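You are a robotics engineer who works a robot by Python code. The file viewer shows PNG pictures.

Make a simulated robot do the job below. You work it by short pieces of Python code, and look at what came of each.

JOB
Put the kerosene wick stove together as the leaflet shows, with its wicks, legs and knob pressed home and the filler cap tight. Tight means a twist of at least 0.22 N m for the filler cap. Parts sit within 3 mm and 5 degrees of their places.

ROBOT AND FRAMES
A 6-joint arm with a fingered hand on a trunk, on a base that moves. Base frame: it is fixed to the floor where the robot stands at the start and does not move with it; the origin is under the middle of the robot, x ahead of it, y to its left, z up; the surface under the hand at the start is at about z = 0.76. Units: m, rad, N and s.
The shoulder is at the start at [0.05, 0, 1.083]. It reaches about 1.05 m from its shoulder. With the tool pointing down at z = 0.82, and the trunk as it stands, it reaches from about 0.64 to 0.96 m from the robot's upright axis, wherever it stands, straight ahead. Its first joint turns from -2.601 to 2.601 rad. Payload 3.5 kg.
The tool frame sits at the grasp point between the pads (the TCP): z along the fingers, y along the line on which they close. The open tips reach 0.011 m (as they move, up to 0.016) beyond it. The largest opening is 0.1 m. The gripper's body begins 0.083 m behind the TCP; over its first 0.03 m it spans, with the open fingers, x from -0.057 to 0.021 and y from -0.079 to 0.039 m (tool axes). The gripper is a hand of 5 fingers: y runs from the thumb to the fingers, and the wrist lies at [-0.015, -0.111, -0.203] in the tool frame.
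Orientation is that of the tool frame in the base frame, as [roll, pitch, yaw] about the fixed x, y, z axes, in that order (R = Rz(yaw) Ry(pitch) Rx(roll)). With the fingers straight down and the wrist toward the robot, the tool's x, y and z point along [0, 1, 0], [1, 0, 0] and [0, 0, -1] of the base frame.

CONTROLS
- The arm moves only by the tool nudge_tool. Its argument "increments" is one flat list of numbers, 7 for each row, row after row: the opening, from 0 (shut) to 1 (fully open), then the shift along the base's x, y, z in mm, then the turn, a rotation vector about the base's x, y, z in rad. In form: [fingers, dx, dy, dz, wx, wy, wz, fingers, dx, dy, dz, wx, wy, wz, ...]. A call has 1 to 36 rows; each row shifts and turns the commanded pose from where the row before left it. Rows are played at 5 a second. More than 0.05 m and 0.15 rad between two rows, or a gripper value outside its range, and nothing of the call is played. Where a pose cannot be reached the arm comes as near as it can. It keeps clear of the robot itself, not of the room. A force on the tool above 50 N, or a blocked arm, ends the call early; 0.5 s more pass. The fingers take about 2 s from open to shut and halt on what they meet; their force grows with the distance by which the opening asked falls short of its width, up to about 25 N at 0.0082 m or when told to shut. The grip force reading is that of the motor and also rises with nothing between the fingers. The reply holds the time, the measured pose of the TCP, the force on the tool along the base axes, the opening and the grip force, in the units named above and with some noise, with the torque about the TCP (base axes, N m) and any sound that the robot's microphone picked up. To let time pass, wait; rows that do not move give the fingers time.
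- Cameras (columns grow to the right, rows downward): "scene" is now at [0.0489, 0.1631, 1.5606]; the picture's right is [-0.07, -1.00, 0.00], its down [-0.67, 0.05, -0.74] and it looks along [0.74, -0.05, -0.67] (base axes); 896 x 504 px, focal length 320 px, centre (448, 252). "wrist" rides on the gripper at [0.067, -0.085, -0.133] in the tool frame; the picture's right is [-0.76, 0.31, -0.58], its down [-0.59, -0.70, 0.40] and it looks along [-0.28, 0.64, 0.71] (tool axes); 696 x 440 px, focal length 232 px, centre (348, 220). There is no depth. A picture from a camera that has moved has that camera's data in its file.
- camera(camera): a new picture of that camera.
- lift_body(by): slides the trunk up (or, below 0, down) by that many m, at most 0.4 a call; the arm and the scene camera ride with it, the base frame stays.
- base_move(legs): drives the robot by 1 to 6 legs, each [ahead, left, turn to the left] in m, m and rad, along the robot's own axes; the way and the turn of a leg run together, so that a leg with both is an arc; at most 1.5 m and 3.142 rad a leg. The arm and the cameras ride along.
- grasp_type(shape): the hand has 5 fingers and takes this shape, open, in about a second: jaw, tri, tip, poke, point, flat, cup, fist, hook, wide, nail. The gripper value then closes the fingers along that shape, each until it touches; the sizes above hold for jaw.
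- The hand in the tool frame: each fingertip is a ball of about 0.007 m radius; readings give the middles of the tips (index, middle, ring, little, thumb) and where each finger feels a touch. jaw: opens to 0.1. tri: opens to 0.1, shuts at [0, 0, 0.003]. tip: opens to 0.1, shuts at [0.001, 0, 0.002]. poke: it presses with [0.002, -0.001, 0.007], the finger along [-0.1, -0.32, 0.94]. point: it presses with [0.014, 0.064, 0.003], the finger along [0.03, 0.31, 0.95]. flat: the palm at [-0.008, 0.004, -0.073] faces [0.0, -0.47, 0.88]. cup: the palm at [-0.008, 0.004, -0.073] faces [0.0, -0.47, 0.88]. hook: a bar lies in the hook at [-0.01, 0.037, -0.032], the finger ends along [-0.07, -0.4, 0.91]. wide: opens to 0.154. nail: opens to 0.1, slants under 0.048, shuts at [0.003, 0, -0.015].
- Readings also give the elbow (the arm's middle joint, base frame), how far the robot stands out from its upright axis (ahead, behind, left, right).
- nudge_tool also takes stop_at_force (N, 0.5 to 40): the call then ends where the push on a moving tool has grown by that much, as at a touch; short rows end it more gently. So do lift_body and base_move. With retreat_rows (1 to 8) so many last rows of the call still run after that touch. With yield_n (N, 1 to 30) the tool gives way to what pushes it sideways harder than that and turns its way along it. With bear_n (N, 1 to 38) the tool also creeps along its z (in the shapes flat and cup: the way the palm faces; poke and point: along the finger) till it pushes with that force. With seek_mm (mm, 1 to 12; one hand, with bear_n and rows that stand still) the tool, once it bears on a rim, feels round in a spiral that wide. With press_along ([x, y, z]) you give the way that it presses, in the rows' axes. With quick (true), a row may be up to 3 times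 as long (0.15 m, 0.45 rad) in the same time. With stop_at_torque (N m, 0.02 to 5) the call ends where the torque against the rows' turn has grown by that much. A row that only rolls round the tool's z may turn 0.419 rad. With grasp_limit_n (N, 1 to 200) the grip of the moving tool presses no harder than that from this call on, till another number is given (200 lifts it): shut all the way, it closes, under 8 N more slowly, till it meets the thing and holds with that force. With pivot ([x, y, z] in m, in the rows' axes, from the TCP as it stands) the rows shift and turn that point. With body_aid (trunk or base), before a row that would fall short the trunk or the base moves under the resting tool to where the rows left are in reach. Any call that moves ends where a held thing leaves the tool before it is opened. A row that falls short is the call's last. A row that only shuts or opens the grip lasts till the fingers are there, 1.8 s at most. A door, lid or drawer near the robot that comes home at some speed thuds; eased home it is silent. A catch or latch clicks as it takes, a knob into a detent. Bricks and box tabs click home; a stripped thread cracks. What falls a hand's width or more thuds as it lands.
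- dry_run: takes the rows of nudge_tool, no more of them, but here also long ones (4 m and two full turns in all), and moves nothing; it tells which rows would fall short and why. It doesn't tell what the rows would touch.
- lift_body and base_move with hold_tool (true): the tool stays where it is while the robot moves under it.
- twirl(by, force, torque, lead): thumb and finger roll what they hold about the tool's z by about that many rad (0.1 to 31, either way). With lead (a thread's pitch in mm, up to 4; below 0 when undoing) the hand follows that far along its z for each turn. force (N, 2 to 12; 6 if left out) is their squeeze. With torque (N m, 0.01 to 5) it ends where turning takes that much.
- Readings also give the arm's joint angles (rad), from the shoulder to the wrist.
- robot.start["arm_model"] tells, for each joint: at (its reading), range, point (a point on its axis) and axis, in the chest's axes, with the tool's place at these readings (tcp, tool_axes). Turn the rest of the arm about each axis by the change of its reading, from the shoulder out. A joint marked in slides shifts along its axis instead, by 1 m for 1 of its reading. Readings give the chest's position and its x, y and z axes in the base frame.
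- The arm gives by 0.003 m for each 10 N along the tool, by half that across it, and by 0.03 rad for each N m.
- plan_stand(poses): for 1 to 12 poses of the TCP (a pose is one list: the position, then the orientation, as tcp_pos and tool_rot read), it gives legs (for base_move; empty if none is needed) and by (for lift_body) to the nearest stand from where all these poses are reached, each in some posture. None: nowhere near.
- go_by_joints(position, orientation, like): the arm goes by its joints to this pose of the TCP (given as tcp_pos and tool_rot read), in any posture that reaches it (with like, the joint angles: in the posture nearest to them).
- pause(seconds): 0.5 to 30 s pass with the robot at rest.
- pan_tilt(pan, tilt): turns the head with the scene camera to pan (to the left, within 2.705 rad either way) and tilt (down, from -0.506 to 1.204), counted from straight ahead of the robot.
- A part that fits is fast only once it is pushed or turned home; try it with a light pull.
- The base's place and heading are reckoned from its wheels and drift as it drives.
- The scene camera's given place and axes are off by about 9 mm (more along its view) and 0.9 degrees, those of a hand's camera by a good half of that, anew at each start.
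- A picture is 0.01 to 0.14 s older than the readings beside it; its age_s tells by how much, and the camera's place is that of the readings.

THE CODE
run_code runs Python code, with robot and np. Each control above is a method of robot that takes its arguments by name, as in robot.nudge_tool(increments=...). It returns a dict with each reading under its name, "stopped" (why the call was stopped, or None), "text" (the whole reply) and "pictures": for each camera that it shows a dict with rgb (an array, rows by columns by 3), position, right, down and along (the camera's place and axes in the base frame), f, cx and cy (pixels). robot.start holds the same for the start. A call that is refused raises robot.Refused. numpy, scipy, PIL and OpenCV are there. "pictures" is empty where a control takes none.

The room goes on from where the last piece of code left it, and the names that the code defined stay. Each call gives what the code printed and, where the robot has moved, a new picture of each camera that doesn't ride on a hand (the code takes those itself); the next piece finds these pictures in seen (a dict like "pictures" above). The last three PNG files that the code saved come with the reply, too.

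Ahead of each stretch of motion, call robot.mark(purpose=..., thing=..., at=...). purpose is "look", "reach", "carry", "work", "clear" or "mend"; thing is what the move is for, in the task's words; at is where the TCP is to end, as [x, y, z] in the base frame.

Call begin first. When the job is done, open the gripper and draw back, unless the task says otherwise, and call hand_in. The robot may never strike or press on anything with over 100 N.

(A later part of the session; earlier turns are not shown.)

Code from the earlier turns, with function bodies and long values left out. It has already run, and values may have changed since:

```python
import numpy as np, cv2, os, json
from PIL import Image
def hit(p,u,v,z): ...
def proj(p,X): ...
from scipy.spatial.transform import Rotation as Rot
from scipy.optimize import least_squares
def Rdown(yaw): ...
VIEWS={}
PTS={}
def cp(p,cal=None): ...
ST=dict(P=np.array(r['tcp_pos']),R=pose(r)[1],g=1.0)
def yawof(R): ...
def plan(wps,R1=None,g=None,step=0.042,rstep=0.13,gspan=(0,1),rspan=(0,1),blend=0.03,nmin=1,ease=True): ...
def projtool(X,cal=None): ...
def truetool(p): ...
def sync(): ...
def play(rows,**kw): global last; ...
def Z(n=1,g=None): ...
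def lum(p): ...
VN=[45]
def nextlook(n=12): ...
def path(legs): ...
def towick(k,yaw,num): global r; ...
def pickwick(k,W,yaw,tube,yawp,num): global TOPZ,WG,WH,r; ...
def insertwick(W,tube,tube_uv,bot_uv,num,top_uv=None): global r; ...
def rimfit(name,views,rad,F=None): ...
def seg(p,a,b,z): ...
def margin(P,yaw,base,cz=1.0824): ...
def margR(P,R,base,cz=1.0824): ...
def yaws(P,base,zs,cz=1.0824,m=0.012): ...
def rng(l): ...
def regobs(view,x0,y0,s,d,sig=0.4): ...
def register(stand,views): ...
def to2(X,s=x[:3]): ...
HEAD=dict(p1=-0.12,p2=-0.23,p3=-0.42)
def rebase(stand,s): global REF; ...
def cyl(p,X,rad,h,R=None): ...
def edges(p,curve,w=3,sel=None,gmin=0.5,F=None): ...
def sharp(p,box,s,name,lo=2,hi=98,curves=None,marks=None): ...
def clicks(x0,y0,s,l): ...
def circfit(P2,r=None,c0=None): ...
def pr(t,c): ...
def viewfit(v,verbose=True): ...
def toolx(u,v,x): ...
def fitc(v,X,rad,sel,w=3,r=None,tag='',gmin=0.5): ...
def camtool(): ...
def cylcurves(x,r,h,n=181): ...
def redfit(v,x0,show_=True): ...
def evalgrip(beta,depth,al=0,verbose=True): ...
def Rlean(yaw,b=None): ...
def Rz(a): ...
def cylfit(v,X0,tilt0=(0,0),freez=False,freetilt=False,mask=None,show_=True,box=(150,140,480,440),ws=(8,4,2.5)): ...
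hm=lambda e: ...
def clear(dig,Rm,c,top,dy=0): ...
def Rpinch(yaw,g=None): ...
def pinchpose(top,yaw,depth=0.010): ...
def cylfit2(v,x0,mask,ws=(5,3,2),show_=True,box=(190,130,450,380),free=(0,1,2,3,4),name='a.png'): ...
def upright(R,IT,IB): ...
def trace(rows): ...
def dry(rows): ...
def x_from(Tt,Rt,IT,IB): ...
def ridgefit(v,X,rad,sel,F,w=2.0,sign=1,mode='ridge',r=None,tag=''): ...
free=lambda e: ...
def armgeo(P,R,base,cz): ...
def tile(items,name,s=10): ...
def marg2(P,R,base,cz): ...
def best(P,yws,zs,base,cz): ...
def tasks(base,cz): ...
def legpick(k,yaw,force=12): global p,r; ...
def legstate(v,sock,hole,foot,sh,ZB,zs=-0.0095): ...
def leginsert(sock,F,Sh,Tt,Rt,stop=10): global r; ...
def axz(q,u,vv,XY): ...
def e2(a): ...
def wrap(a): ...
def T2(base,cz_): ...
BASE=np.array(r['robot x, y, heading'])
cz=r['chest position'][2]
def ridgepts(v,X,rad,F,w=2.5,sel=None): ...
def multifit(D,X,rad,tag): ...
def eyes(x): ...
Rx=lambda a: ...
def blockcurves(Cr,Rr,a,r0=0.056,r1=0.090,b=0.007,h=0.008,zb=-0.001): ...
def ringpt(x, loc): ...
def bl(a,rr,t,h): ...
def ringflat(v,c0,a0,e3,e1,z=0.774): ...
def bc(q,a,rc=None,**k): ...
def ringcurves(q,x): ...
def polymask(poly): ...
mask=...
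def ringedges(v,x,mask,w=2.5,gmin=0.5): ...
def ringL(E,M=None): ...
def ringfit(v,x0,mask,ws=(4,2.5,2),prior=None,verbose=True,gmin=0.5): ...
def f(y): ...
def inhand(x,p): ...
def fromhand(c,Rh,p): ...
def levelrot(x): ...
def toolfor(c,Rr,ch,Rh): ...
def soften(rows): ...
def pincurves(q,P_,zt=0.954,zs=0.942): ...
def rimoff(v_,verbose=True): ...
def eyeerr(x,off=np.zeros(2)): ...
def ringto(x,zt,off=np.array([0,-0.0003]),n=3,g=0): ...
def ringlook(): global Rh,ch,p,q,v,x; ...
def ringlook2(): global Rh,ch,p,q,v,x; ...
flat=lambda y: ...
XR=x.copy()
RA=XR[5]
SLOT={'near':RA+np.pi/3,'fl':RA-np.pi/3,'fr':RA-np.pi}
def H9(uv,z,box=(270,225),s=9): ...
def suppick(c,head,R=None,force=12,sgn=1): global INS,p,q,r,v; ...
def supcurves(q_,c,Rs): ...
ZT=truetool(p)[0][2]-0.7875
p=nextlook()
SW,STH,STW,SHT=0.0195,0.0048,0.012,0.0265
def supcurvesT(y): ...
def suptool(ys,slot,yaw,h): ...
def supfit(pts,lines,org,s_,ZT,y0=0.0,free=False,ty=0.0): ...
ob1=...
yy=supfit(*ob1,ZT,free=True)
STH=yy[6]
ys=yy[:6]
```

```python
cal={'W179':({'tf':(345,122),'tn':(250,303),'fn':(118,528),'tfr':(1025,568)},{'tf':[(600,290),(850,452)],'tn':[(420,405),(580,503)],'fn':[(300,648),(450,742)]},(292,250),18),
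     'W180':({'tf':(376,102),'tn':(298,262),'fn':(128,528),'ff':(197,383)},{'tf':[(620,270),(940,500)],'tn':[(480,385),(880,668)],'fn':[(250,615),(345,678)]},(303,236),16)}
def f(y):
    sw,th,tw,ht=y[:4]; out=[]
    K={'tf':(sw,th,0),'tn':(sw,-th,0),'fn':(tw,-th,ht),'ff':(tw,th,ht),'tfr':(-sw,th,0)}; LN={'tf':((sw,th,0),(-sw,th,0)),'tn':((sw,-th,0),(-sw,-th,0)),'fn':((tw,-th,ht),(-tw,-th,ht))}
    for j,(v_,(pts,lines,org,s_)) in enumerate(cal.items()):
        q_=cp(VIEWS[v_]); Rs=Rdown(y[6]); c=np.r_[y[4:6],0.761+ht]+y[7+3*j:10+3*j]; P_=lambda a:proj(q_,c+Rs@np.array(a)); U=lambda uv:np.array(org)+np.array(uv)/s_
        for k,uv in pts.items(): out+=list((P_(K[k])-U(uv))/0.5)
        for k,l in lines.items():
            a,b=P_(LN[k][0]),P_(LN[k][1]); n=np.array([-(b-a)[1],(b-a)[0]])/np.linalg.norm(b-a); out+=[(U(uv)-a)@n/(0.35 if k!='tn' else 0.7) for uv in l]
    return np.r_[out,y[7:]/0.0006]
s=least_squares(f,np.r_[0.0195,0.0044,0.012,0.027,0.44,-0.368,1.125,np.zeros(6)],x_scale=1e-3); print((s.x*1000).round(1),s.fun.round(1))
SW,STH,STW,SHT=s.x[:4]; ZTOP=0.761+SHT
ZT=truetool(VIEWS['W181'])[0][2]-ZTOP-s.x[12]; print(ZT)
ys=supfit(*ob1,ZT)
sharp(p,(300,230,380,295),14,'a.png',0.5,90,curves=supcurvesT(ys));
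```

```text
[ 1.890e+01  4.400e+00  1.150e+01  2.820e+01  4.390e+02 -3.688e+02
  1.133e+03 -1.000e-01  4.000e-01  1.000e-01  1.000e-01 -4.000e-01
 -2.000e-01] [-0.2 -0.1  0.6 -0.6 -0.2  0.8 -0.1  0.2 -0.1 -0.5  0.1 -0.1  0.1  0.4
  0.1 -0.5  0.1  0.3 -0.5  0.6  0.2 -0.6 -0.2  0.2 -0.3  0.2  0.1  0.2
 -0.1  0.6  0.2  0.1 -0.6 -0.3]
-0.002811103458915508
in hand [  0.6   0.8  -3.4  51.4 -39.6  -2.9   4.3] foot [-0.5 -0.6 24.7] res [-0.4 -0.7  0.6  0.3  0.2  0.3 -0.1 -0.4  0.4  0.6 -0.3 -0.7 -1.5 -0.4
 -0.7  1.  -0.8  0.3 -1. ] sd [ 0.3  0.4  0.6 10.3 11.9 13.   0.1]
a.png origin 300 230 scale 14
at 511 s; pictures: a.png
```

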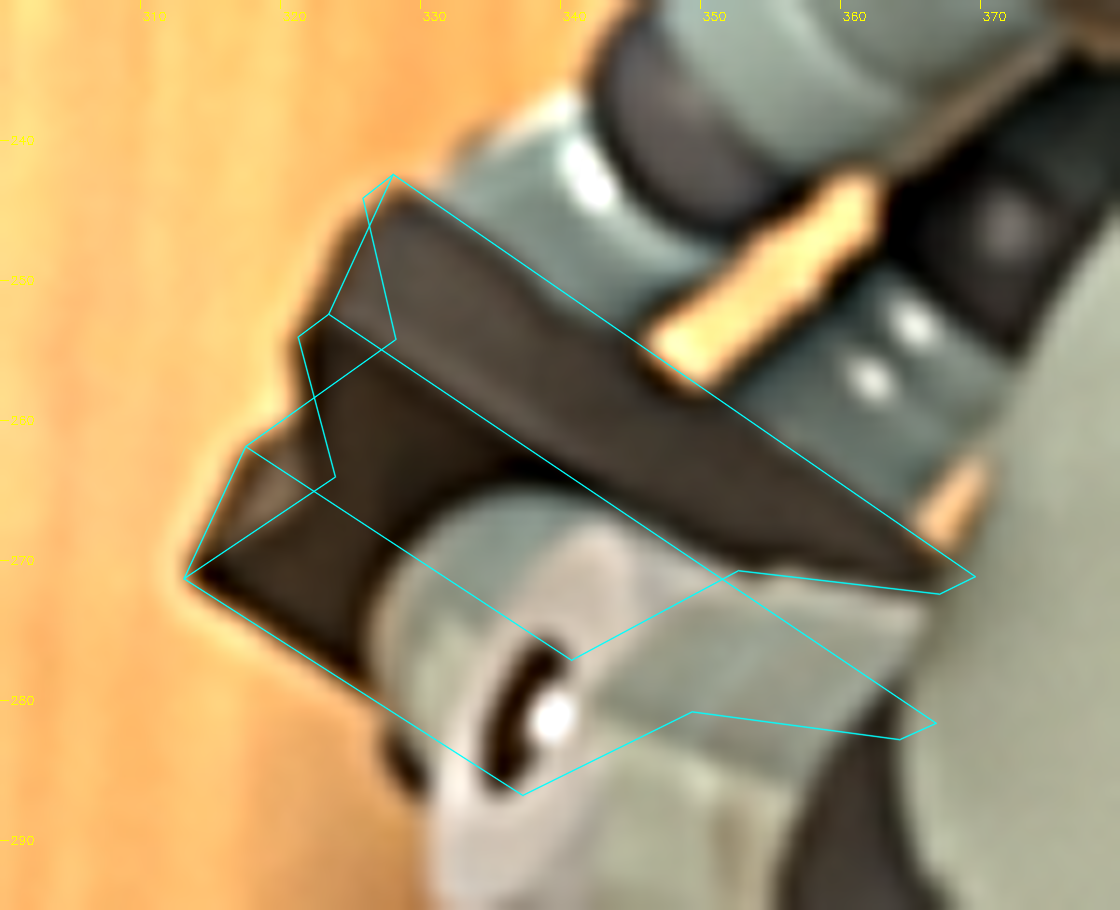

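```python
H,Rg=suptool(ys,'near',wrap(SLOT['near']-np.pi/2),0.008)
sync(); rows=plan([np.array([0.48,-0.25,0.96]),np.array([0.485,-0.05,1.025]),H+[0,-0.02,0.025],H],R1=Rg,blend=0.07,rspan=(0.35,0.9)); t=dry(rows); print(len(rows),t,min(marg2(P_,R_,BASE,cz) for P_,R_ in trace(rows)))
def slotcurves(q_,slot,dz=0.007):
    a=SLOT[slot]; u,t_=e2(a),e2(a+np.pi/2); c=PTS['ring']+[0,0,dz]
    return [proj(q_,np.array([c+u*x_+t_*y_ for x_,y_ in ((r0,-b),(r1,-b),(r1,b),(r0,b),(r0,-b))])) for r0,r1,b in((0.0612,0.0865,0.006),(0.0572,0.0902,0.0085))]
if 'every row' in t:
    r=play(rows); print(r['fingertips'])
    p=nextlook(16); v='W%d'%VN[0]; q=cp(p)
    sharp(p,(285,230,380,305),12,'a.png',0.5,90); sharp(p,(285,230,380,305),12,'b.png',0.5,90,curves=supcurvesT(ys)+slotcurves(q,'near'))
    sharp(p,(150,100,600,440),3,'c.png',0.5,97,curves=ringcurves(q,XR))
```

```text
16 every row is in reach 0.005504198305688365
t=515.5 n=16 P [470.8 157.1 993.9] yaw 1.499 err [-0.5 -3.1 -1.2] [ 4. -0.  3.] F [0.3, 1.1, -0.3] T [0.0, -0.02, 0.03] gap 0.0069 grip 15.8 
     touch : [[0.0071, 0.004, 0.0018], [-0.011, 0.0033, 0.0035], None, None, [-0.0009, -0.0053, 0.0031]]
[[0.0062, 0.0085, 0.0021], [-0.0106, 0.0092, 0.0031], [-0.0233, -0.0191, -0.0553], [-0.0316, -0.0173, -0.0624], [-0.001, -0.0101, 0.0036]]
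a.png origin 285 230 scale 12
b.png origin 285 230 scale 12
c.png origin 150 100 scale 3
at 516 s; pictures: scene, a.png, b.png, c.png
```

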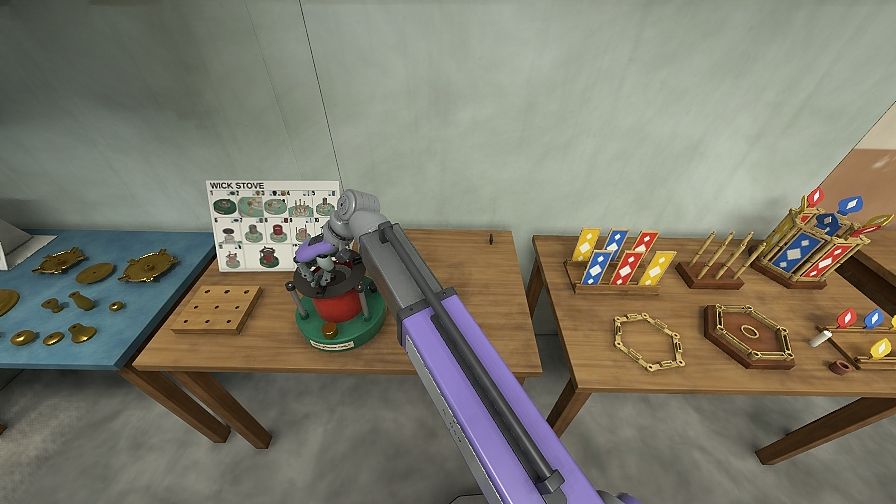

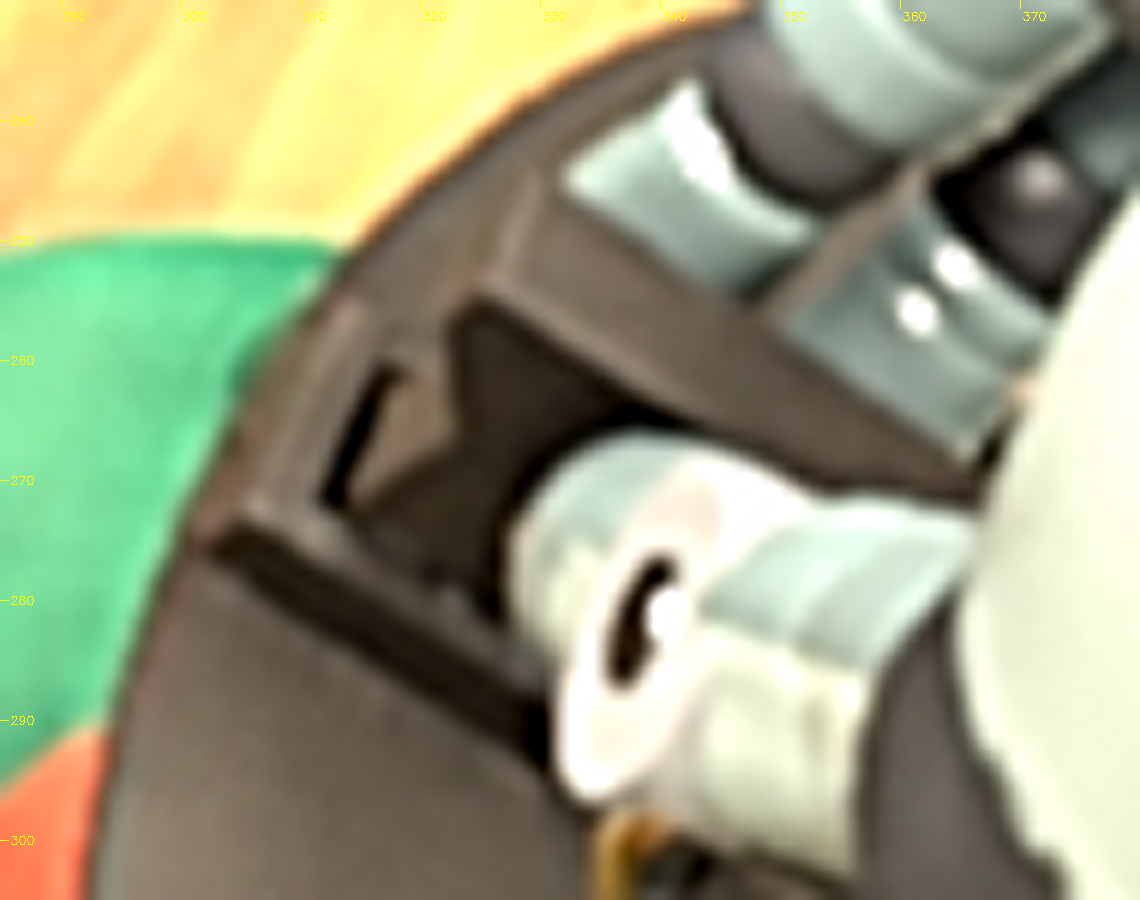

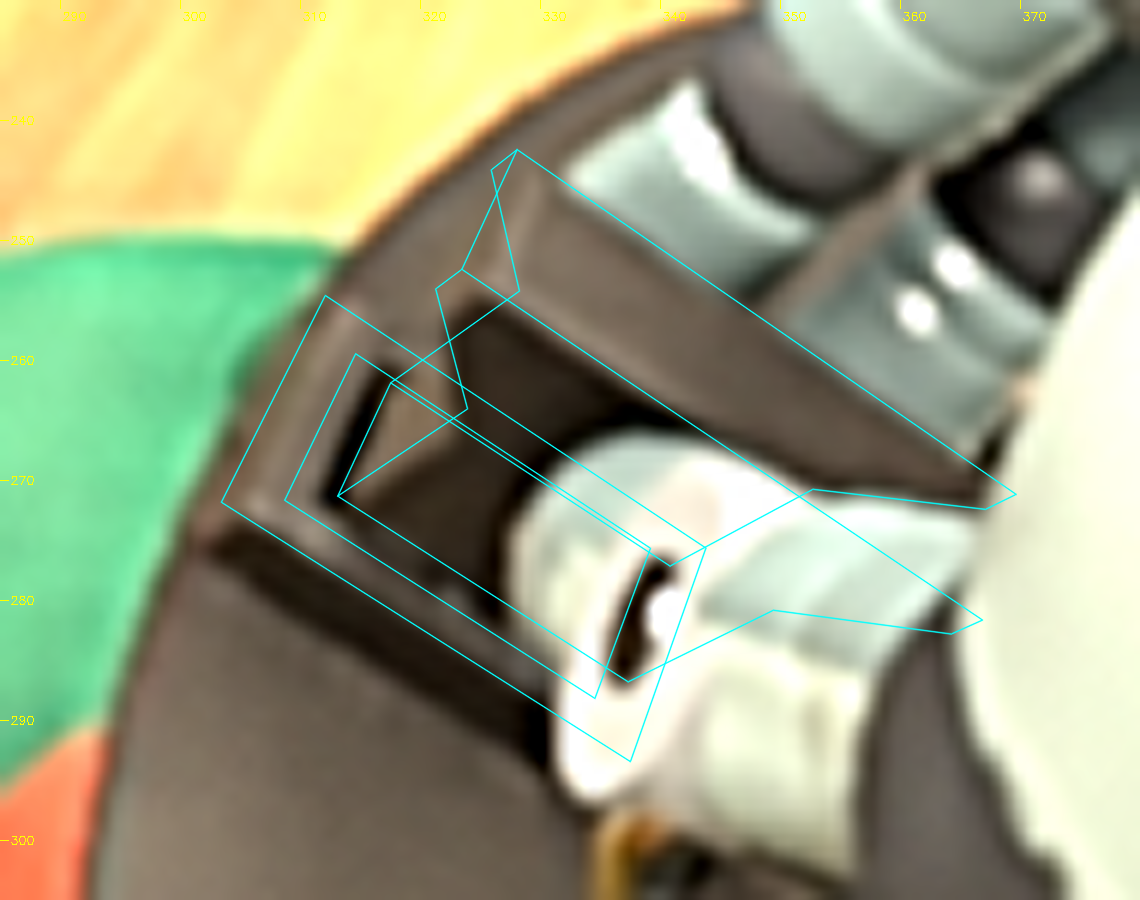

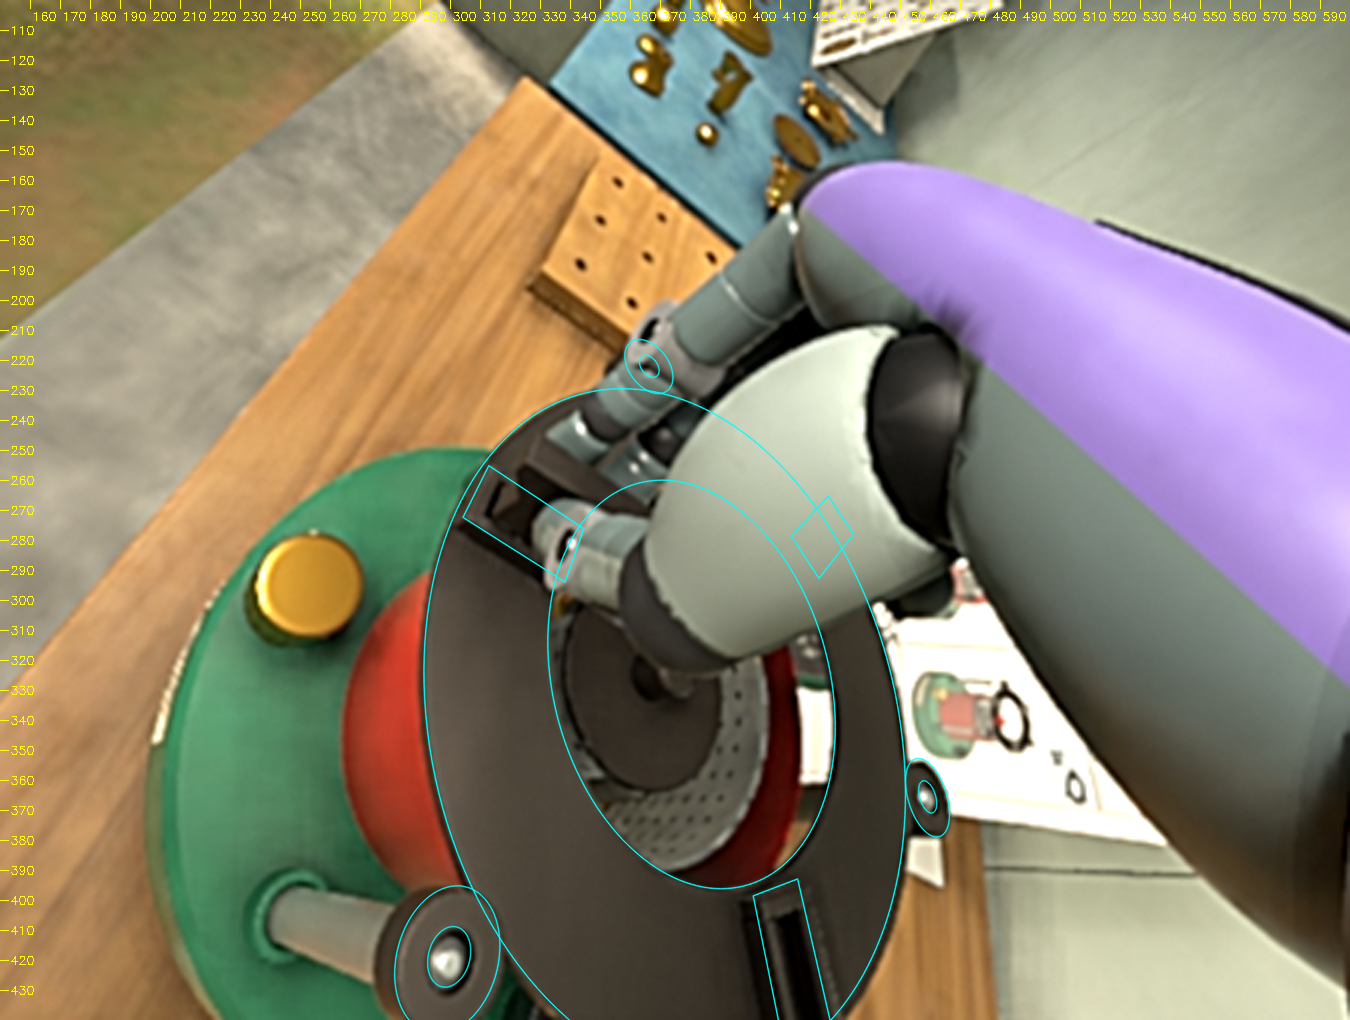

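```python
def ringhere(v_):
    xx,E=ringfit(v_,np.r_[PTS['ring'],0,0,RA],mask,ws=(3.5,2.5,2),gmin=0.3,prior=lambda y:np.r_[y[3:5]/0.0006,(y[5]-RA)/0.002,(y[2]-PTS['ring'][2])/0.0007]); return xx
def supplan(ys,slot,xx,h):
    """shift and turn that put the support upright over the slot as seen in this view"""
    Tt,Rt=truetool(p); a=SLOT[slot]+xx[5]-RA; yw=min([a+np.pi/2,a-np.pi/2],key=lambda y_:abs(wrap(y_-yawof(Rt))))
    Rs=Rot.from_rotvec(ys[3:]).as_matrix(); Rg=Rdown(yw)@Rs.T; foot=ys[:3]+Rs@[0,0,SHT]; S=xx[:3]+0.0736*e2(a)+[0,0,0.007]
    e=Tt+Rt@foot-S; print('foot off slot (radial, across, up)',np.round([e@e2(a)*1000,e@e2(a+np.pi/2)*1000,e[2]*1000],1),'turn',(Rot.from_matrix(Rg@Rt.T).as_rotvec()*1000).round(0))
    return (S+[0,0,h]-Rg@foot-Tt)*1000,Rot.from_matrix(Rg@Rt.T).as_rotvec()
xx=ringhere(v)
ys=supfit({'tf':(535,168),'tn':(484,288),'fn':(343,505),'ff':(392,378)},{'tf':[(720,292),(960,465)],'tn':[(600,362),(700,425)],'fn':[(420,562)]},(285,230),12,ZT-0.0003,y0=-0.0006)
a=SLOT['near']+xx[5]-RA
for uv in((383,364),(317,502)): X=hit(q,285+uv[0]/12,230+uv[1]/12,xx[2]+0.007)-xx[:3]; print('slot corner',round(X@e2(a)*1000,1),round(X@e2(a+np.pi/2)*1000,1))
for uv in((352,298),(243,510)): X=hit(q,285+uv[0]/12,230+uv[1]/12,xx[2]+0.007)-xx[:3]; print('block corner',round(X@e2(a)*1000,1),round(X@e2(a+np.pi/2)*1000,1))
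d,w=supplan(ys,'near',xx,0.002); print(d)
keep=PTS['ring'].copy(); PTS['ring']=xx[:3]; sharp(p,(285,230,380,305),12,'b.png',0.5,90,curves=supcurvesT(ys)+slotcurves(q,'near')); PTS['ring']=keep
```

```text
W183 centre [545.4 155.2 955. ] angle 2.0237 normal [3. 5.] {'re1': (2, 0.08), 're2': (19, 0.19), 'rh1': (33, 0.26), 'rh2': (29, 0.6), 'ri': (35, 0.23), 'ro': (33, 0.09)} sd [0.2 0.  0.2 0.6 1.9 0.7]
in hand [ -0.6   0.2  -3.9  53.6   4.9 -18.6   4.5] foot [-0.5 -1.3 24.2] res [ 0.4 -0.7  0.1 -0.1 -0.7 -0.2 -0.3  1.6 -0.3  0.1 -0.5 -1.1  1.1 -0.9
  0.9  0.1  0.4  0.3] sd [ 0.3  0.4  0.6 10.3 11.7 14.   0.1]
slot corner 85.5 -7.1
slot corner 85.5 4.3
block corner 89.5 -10.1
block corner 89.7 7.6
foot off slot (radial, across, up) [1.5 3.4 7.6] turn [ -5. -44. -20.]
[ 0.65115157  3.37425231 -5.55776304]
b.png origin 285 230 scale 12
at 516 s; pictures: b.png
```

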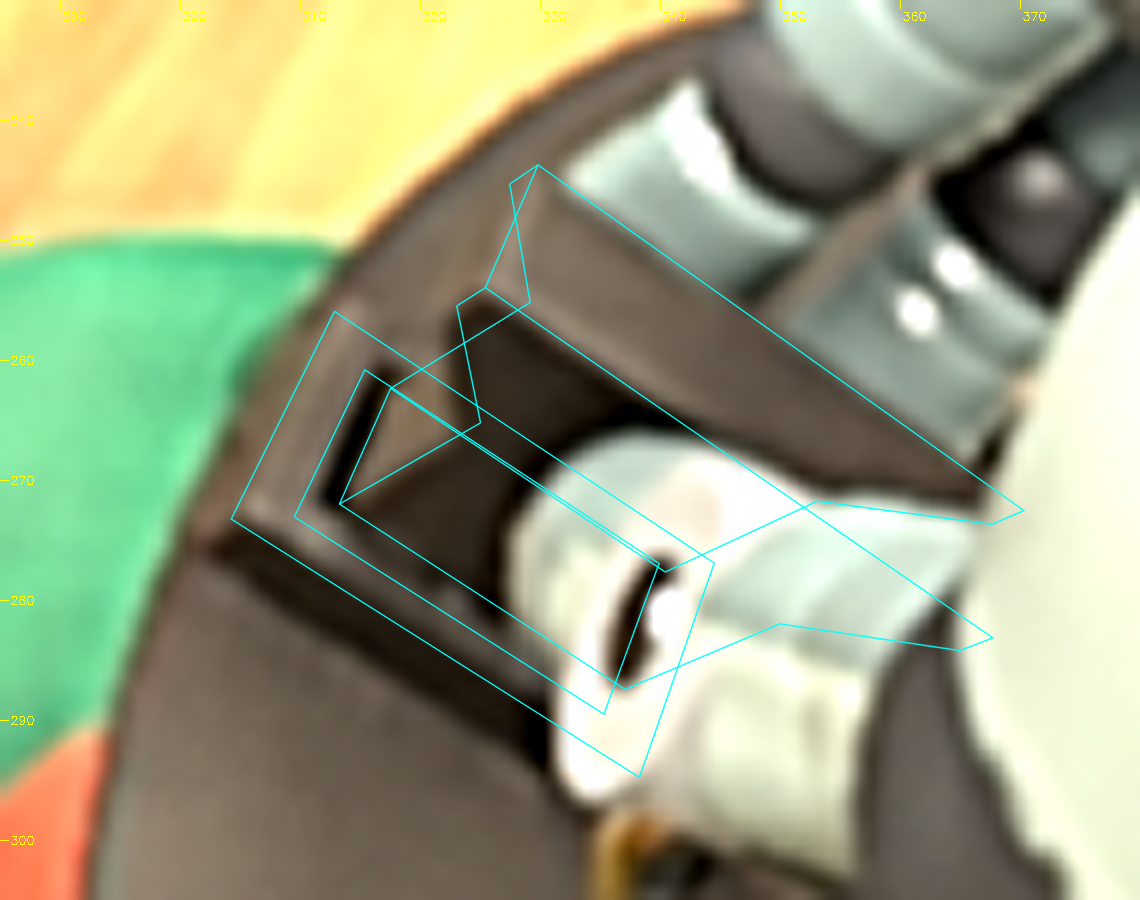

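```python
d,w=supplan(ys,'near',xx,0.0035)
r=play([[0,*(d*0.5),*(w*0.5)]]*2)
p=nextlook(16); v='W%d'%VN[0]; q=cp(p); xx=ringhere(v); d,w=supplan(ys,'near',xx,0.003); print(d)
def slotcurves(q_,slot,xx=None,dz=0.0087):
    a=SLOT[slot]+(0 if xx is None else xx[5]-RA); u,t_=e2(a),e2(a+np.pi/2); c=(PTS['ring'] if xx is None else xx[:3])+[0,0,dz]
    return [proj(q_,np.array([c+u*x_+t_*y_ for x_,y_ in ((r0,-b),(r1,-b),(r1,b),(r0,b),(r0,-b))])) for r0,r1,b in((0.0610,0.0862,0.0058),(0.0572,0.0902,0.0087))]
sharp(p,(285,230,380,305),12,'a.png',0.5,90); sharp(p,(285,230,380,305),12,'b.png',0.5,90,curves=supcurvesT(ys)+slotcurves(q,'near',xx));
```

```text
foot off slot (radial, across, up) [1.5 3.4 7.6] turn [ -5. -44. -20.]
t=516.2 n=2 P [471.4 161.3 990.6] yaw 1.479 err [-0.5 -2.3 -0.4] [-0.  4.  1.] F [-0.7, 0.0, -0.2] T [0.0, 0.03, 0.0] gap 0.0069 grip 15.8 
     touch : [[0.0068, 0.0033, 0.0014], [-0.0103, 0.004, 0.0034], None, None, [-0.0013, -0.006, 0.0037]]
W184 centre [545.3 155.9 954.9] angle 2.0236 normal [3. 5.] {'re2': (19, 0.22), 'rh1': (28, 0.2), 'rh2': (29, 0.86), 'ri': (35, 0.28), 'ro': (31, 0.11)} sd [0.2 0.  0.2 0.6 2.2 0.8]
foot off slot (radial, across, up) [ 0.  -0.   4.5] turn [ 4. -4.  2.]
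[-0.10515265 -0.11323447 -1.48748827]
a.png origin 285 230 scale 12
b.png origin 285 230 scale 12
at 516 s; pictures: scene, a.png, b.png
```

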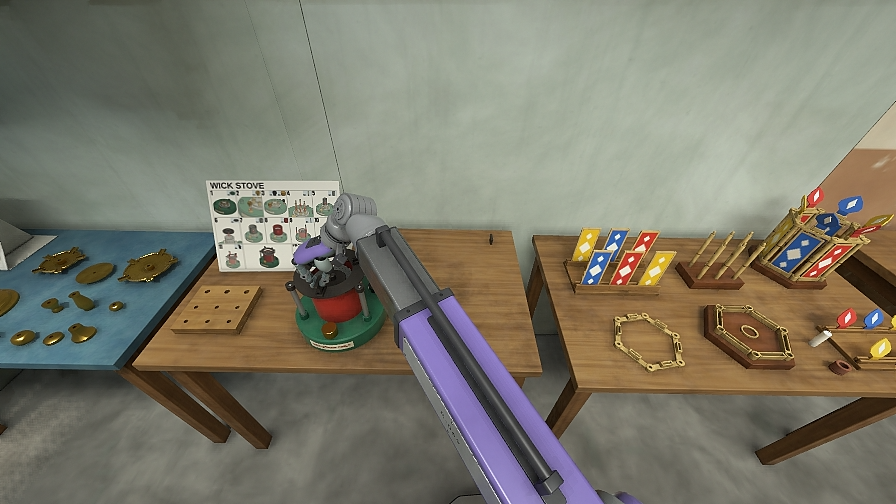

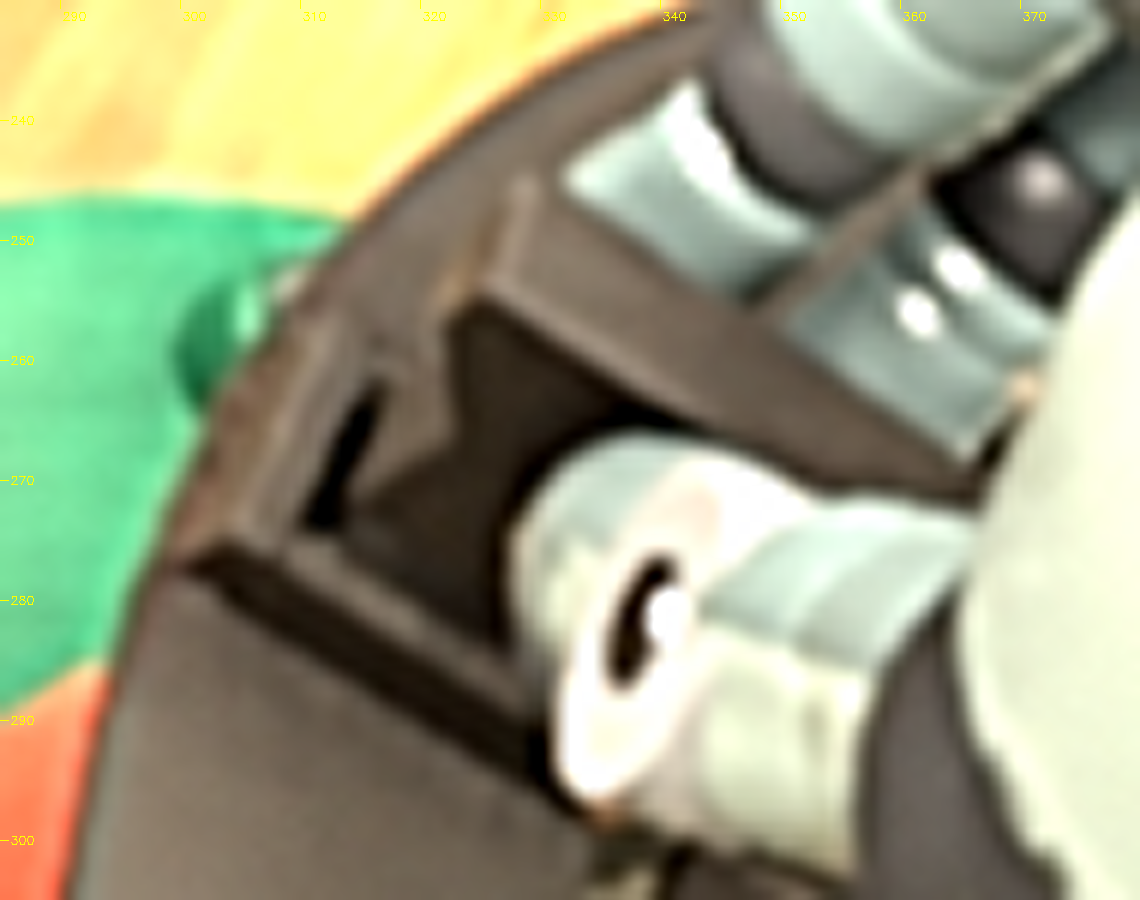

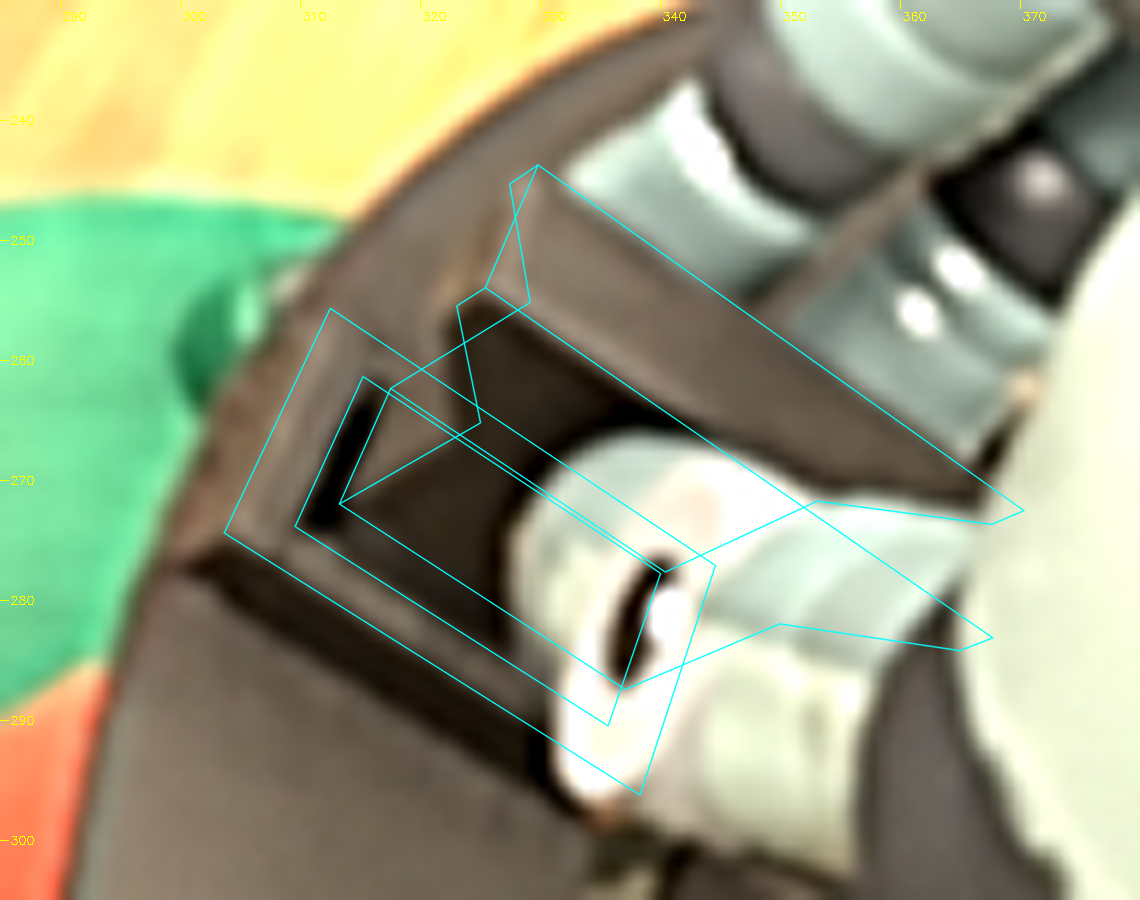

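```python
def supdown(ys,n=6,dz=-2.3,pre=(0,0)):
    global r,p,v,q
    r=play([[0,pre[0],pre[1],dz,0,0,0]]+[[0,0,0,dz,0,0,0]]*(n-1),stop_at_force=4)
    p=nextlook(12); v='W%d'%VN[0]; q=cp(p); Tt,Rt=truetool(p); foot=Tt+Rt@(ys[:3]+Rot.from_rotvec(ys[3:]).as_matrix()@[0,0,SHT]); print('foot above the band %.1f mm'%((foot[2]-PTS['ring'][2])*1000))
supdown(ys)
sharp(p,(285,230,380,305),12,'a.png',0.5,90);
```

```text
t=518.2 n=6 P [470.6 162.4 978.8] yaw 1.478 err [-1.3 -1.2  1.6] [ 0.  2. -1.] F [-0.4, -1.2, 1.7] T [-0.04, 0.01, 0.01] gap 0.0069 grip 16.2 STOP stopped in row 6: the force on the tool changed by as much as was asked; the commanded pose now lies on the row's line, as far along as the tool got
     touch : [[0.0073, 0.0043, 0.0022], [-0.0098, 0.0043, 0.0025], None, None, [-0.0012, -0.005, 0.0024]]
     stopped in row 6 : the force on the tool changed by as much as was asked; the commanded pose now lies on the row's line, as far along as the tool got
foot above the band -0.9 mm
a.png origin 285 230 scale 12
at 518 s; pictures: scene, a.png
```

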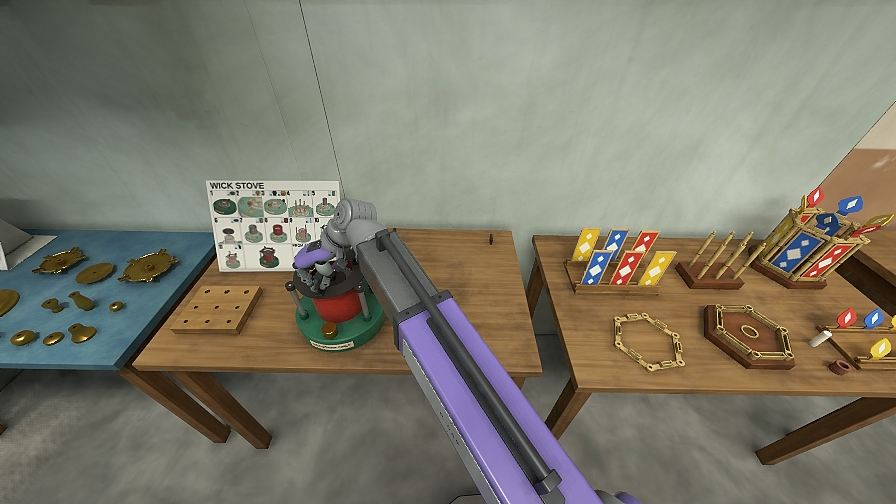

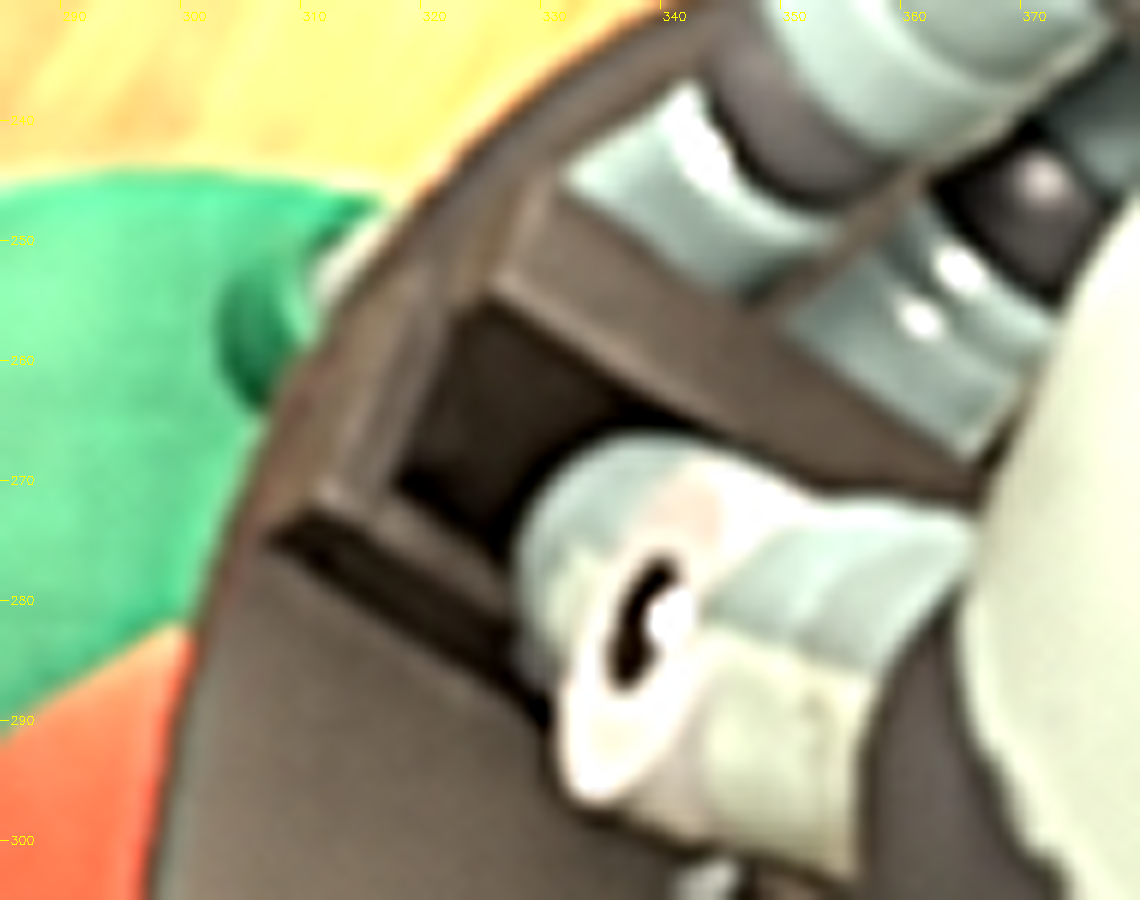

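```python
sync(); P0=ST['P'].copy()
robot.mark(purpose='clear',thing='first pan support',at=[float(x_) for x_ in P0+[0,0,0.045]])
rows=Z(1,0.22); ST['g']=0.22
r=play(rows+plan([P0+[0,0,0.02],P0+[0,0,0.045]],g=0.26,step=0.02))
p=nextlook(); v='W%d'%VN[0]; q=cp(p); vS1=v
cS=XR[:3]+0.0736*e2(SLOT['near'])+[0,0,SHT]
def supcurves(q_,c,head):
    Rs=Rdown(head+np.pi/2); prof=np.array([(-SW,0),(SW,0),(SW,0.004),(STW,0.013),(STW,SHT),(-STW,SHT),(-STW,0.013),(-SW,0.004),(-SW,0)])
    out=[proj(q_,c+np.c_[prof[:,0],np.full(len(prof),t_),prof[:,1]]@Rs.T) for t_ in(-STH,STH)]
    return out+[proj(q_,c+np.array([[a,-STH,z_],[a,STH,z_]])@Rs.T) for a,z_ in((SW,0),(-SW,0),(STW,SHT),(-STW,SHT))]
xx=ringhere(v)
sharp(p,(275,240,370,315),12,'a.png',0.5,90,curves=supcurves(q,xx[:3]+0.0736*e2(SLOT['near'])+[0,0,SHT],SLOT['near']))
qs=cp(VIEWS['SM']); PTS['p1'][2]=PTS['p2'][2]=ZTOP
im1=sharp(VIEWS['SM'],(384,222,406,246),22,'t.png',0.5,99.5,curves=supcurves(qs,PTS['p2'],HEAD['p2'])); im2=sharp(VIEWS['SM'],(480,228,502,252),22,'t.png',0.5,99.5,curves=supcurves(qs,PTS['p1'],HEAD['p1']))
im3=sharp(VIEWS['W177'],(440,350,484,374),22,'t.png',0.5,99.5,curves=supcurves(cp(VIEWS['W177']),PTS['p2'],HEAD['p2']))
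Image.fromarray(np.vstack([np.hstack([im1,im2]),im3])).save('b.png')
```

```text
t=520.6 n=5 P [ 471.1  163.3 1024.8] yaw 1.478 err [0.6 0.9 1. ] [-1.  0.  0.] F [-0.2, 0.3, 0.5] T [-0.03, 0.01, 0.04] gap 0.0276 grip 0.1 
W186 centre [544.5 155.1 954.9] angle 2.0262 normal [3. 5.] {'re1': (2, 0.92), 're2': (19, 0.16), 'rh1': (31, 0.28), 'rh2': (30, 0.91), 'ri': (48, 0.17), 'ro': (37, 0.14)} sd [0.1 0.  0.1 0.6 2.  0.8]
a.png origin 275 240 scale 12
t.png origin 384 222 scale 22
t.png origin 480 228 scale 22
t.png origin 440 350 scale 22
at 521 s; pictures: scene, a.png, t.png, b.png
```

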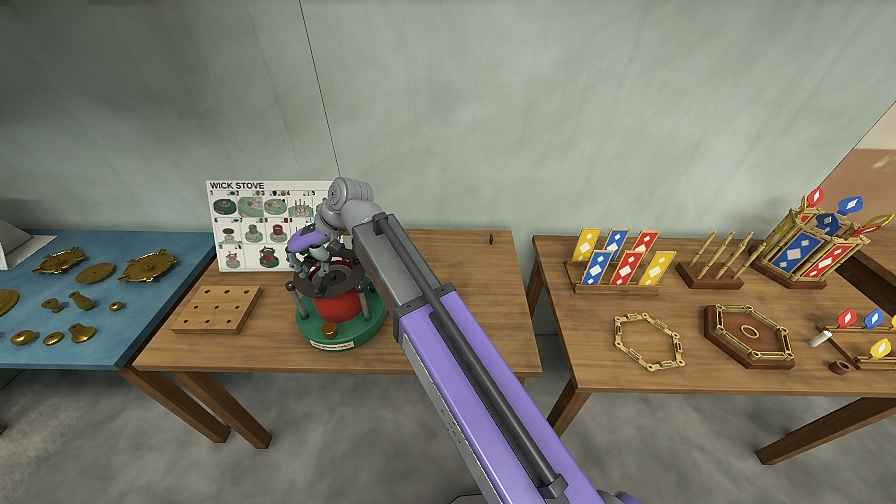

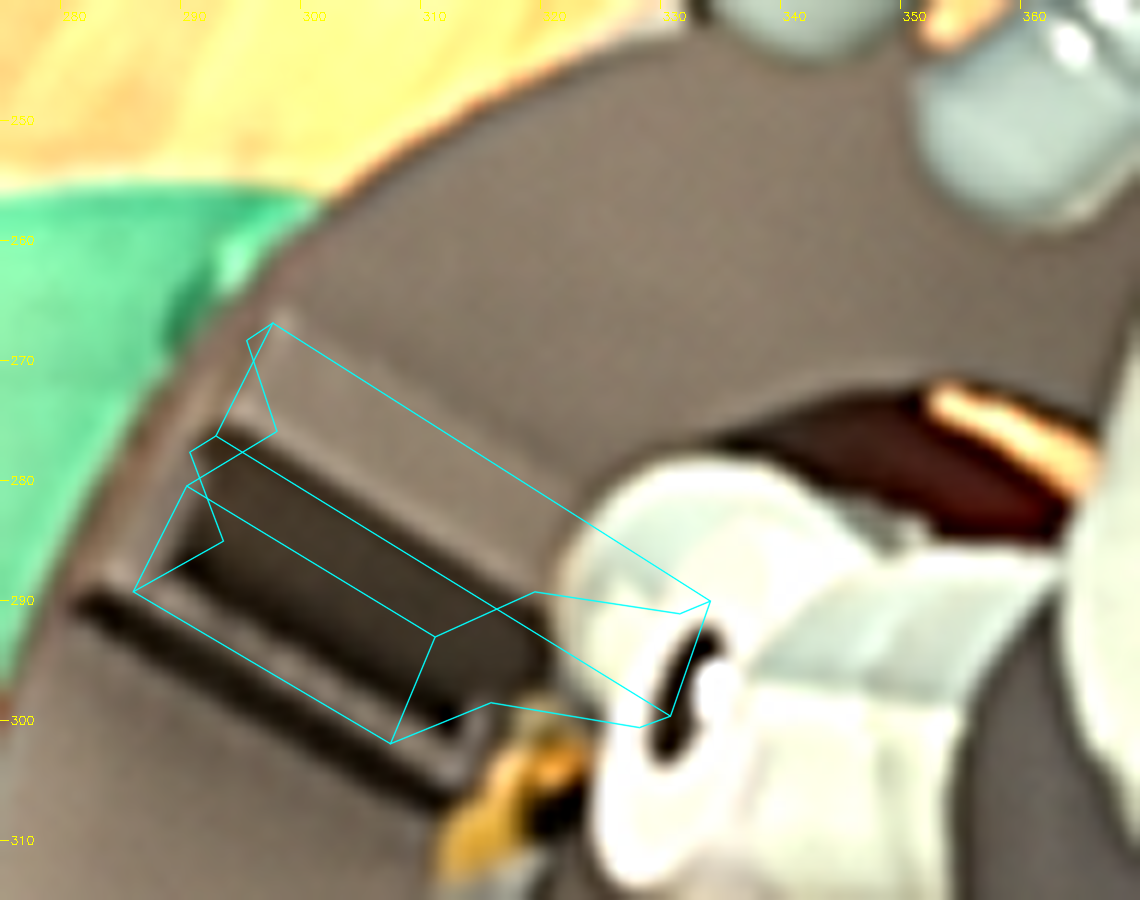

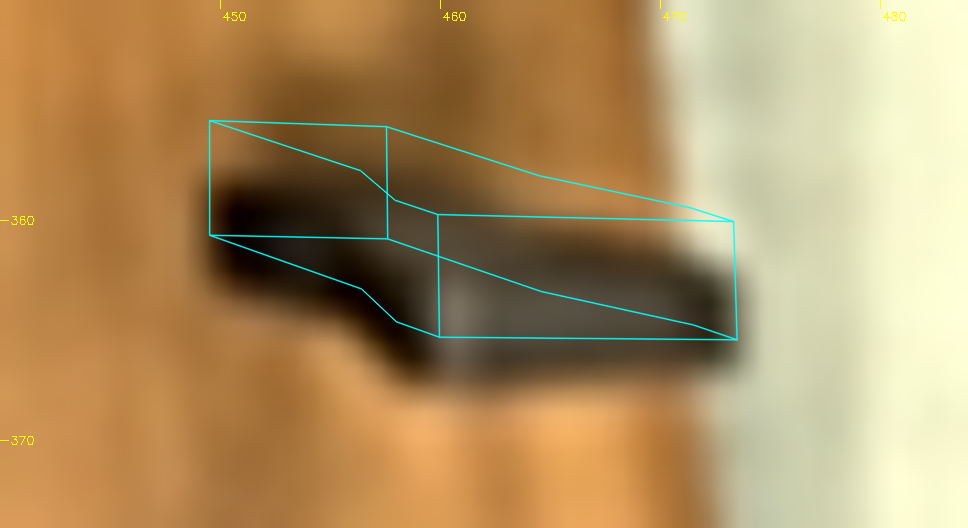

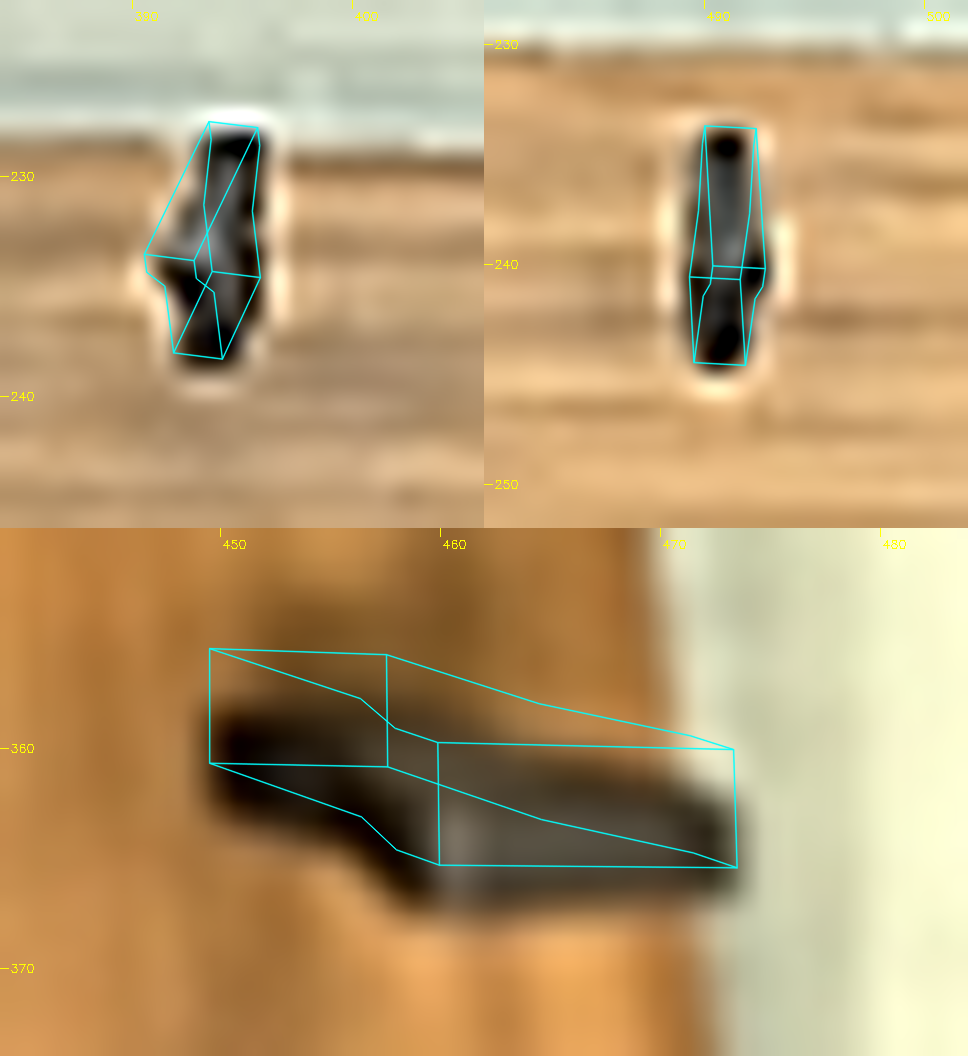

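```python
PTS['p2']=PTS['p2']+[0,-0.003,0]; HEAD['p2']=-0.19
Ry=lambda a:Rot.from_euler('y',a).as_matrix()
print(PTS['p1'],PTS['p2'],HEAD, r['stands out'])
def pickm(k,sg,lean,b,c):
    R_=Rdown(HEAD[k]+sg*np.pi/2)@Ry(lean); return min(marg2(np.r_[PTS[k][:2],z],R_,b,c) for z in(0.786,0.83))
def placem(slot,yw,lean,b,c):
    R_=Rdown(yw)@Ry(lean); return min(marg2(np.r_[PTS['s_'+slot][:2],z],R_,b,c) for z in(0.978,1.02))
yfr,yfl=wrap(SLOT['fr']+np.pi/2),wrap(SLOT['fl']-np.pi/2)
for b in([0.0,-0.27],[0.02,-0.27],[0.04,-0.27],[0.05,-0.27],[0.04,-0.22],[0.04,-0.31]):
    b=np.r_[b,0.028]
    for ln in(0,-0.15,-0.25,0.15):
        print(b[:2],'lean',ln,'p1+ %d p1- %d p2+ %d p2- %d | fr %d fl %d'%tuple(1000*x_ for x_ in(pickm('p1',1,ln,b,cz),pickm('p1',-1,ln,b,cz),pickm('p2',1,ln,b,cz),pickm('p2',-1,ln,b,cz),placem('fr',yfr,ln,b,cz),placem('fl',yfl,ln,b,cz))))
```

```text
[ 0.87055062 -0.33444998  0.78915046] [0.91852732 0.03509027 0.78915046] {'p1': np.float64(-0.10919261421564708), 'p2': -0.19, 'p3': -0.446} [0.646, 0.346, 0.476, 0.31]
[ 0.   -0.27] lean 0 p1+ -33 p1- -11 p2+ -75 p2- -156 | fr 38 fl 38
[ 0.   -0.27] lean -0.15 p1+ -3 p1- -41 p2+ -47 p2- -181 | fr 38 fl 38
[ 0.   -0.27] lean -0.25 p1+ 16 p1- -61 p2+ -29 p2- -198 | fr 38 fl 34
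[ 0.   -0.27] lean 0.15 p1+ -64 p1- 17 p2+ -103 p2- -132 | fr 38 fl 38
[ 0.02 -0.27] lean 0 p1+ -14 p1- 7 p2+ -55 p2- -138 | fr 29 fl 38
[ 0.02 -0.27] lean -0.15 p1+ 15 p1- -21 p2+ -27 p2- -163 | fr 33 fl 38
[ 0.02 -0.27] lean -0.25 p1+ 22 p1- -42 p2+ -9 p2- -180 | fr 36 fl 31
[ 0.02 -0.27] lean 0.15 p1+ -44 p1- 36 p2+ -83 p2- -114 | fr 25 fl 38
[ 0.04 -0.27] lean 0 p1+ 5 p1- 27 p2+ -36 p2- -120 | fr 12 fl 38
[ 0.04 -0.27] lean -0.15 p1+ 16 p1- -2 p2+ -8 p2- -145 | fr 17 fl 38
[ 0.04 -0.27] lean -0.25 p1+ 22 p1- -22 p2+ 9 p2- -161 | fr 21 fl 28
[ 0.04 -0.27] lean 0.15 p1+ -25 p1- 38 p2+ -64 p2- -96 | fr 8 fl 38
[ 0.05 -0.27] lean 0 p1+ 5 p1- 37 p2+ -26 p2- -111 | fr 4 fl 38
[ 0.05 -0.27] lean -0.15 p1+ 16 p1- 7 p2+ 1 p2- -135 | fr 10 fl 38
[ 0.05 -0.27] lean -0.25 p1+ 22 p1- -12 p2+ 19 p2- -152 | fr 13 fl 27
[ 0.05 -0.27] lean 0.15 p1+ -15 p1- 38 p2+ -54 p2- -87 | fr 0 fl 38
[ 0.04 -0.22] lean 0 p1+ -6 p1- 29 p2+ -26 p2- -100 | fr -12 fl 38
[ 0.04 -0.22] lean -0.15 p1+ 15 p1- -1 p2+ 1 p2- -125 | fr -10 fl 38
[ 0.04 -0.22] lean -0.25 p1+ 21 p1- -21 p2+ 19 p2- -142 | fr -8 fl 32
[ 0.04 -0.22] lean 0.15 p1+ -36 p1- 38 p2+ -55 p2- -75 | fr -14 fl 38
[ 0.04 -0.31] lean 0 p1+ 6 p1- 24 p2+ -45 p2- -137 | fr 35 fl 38
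[ 0.04 -0.31] lean -0.15 p1+ 16 p1- -5 p2+ -18 p2- -161 | fr 38 fl 38
[ 0.04 -0.31] lean -0.25 p1+ 23 p1- -25 p2+ 0 p2- -178 | fr 38 fl 25
[ 0.04 -0.31] lean 0.15 p1+ -17 p1- 38 p2+ -73 p2- -115 | fr 29 fl 38
at 521 s; pictures: none, as the robot has not moved
```

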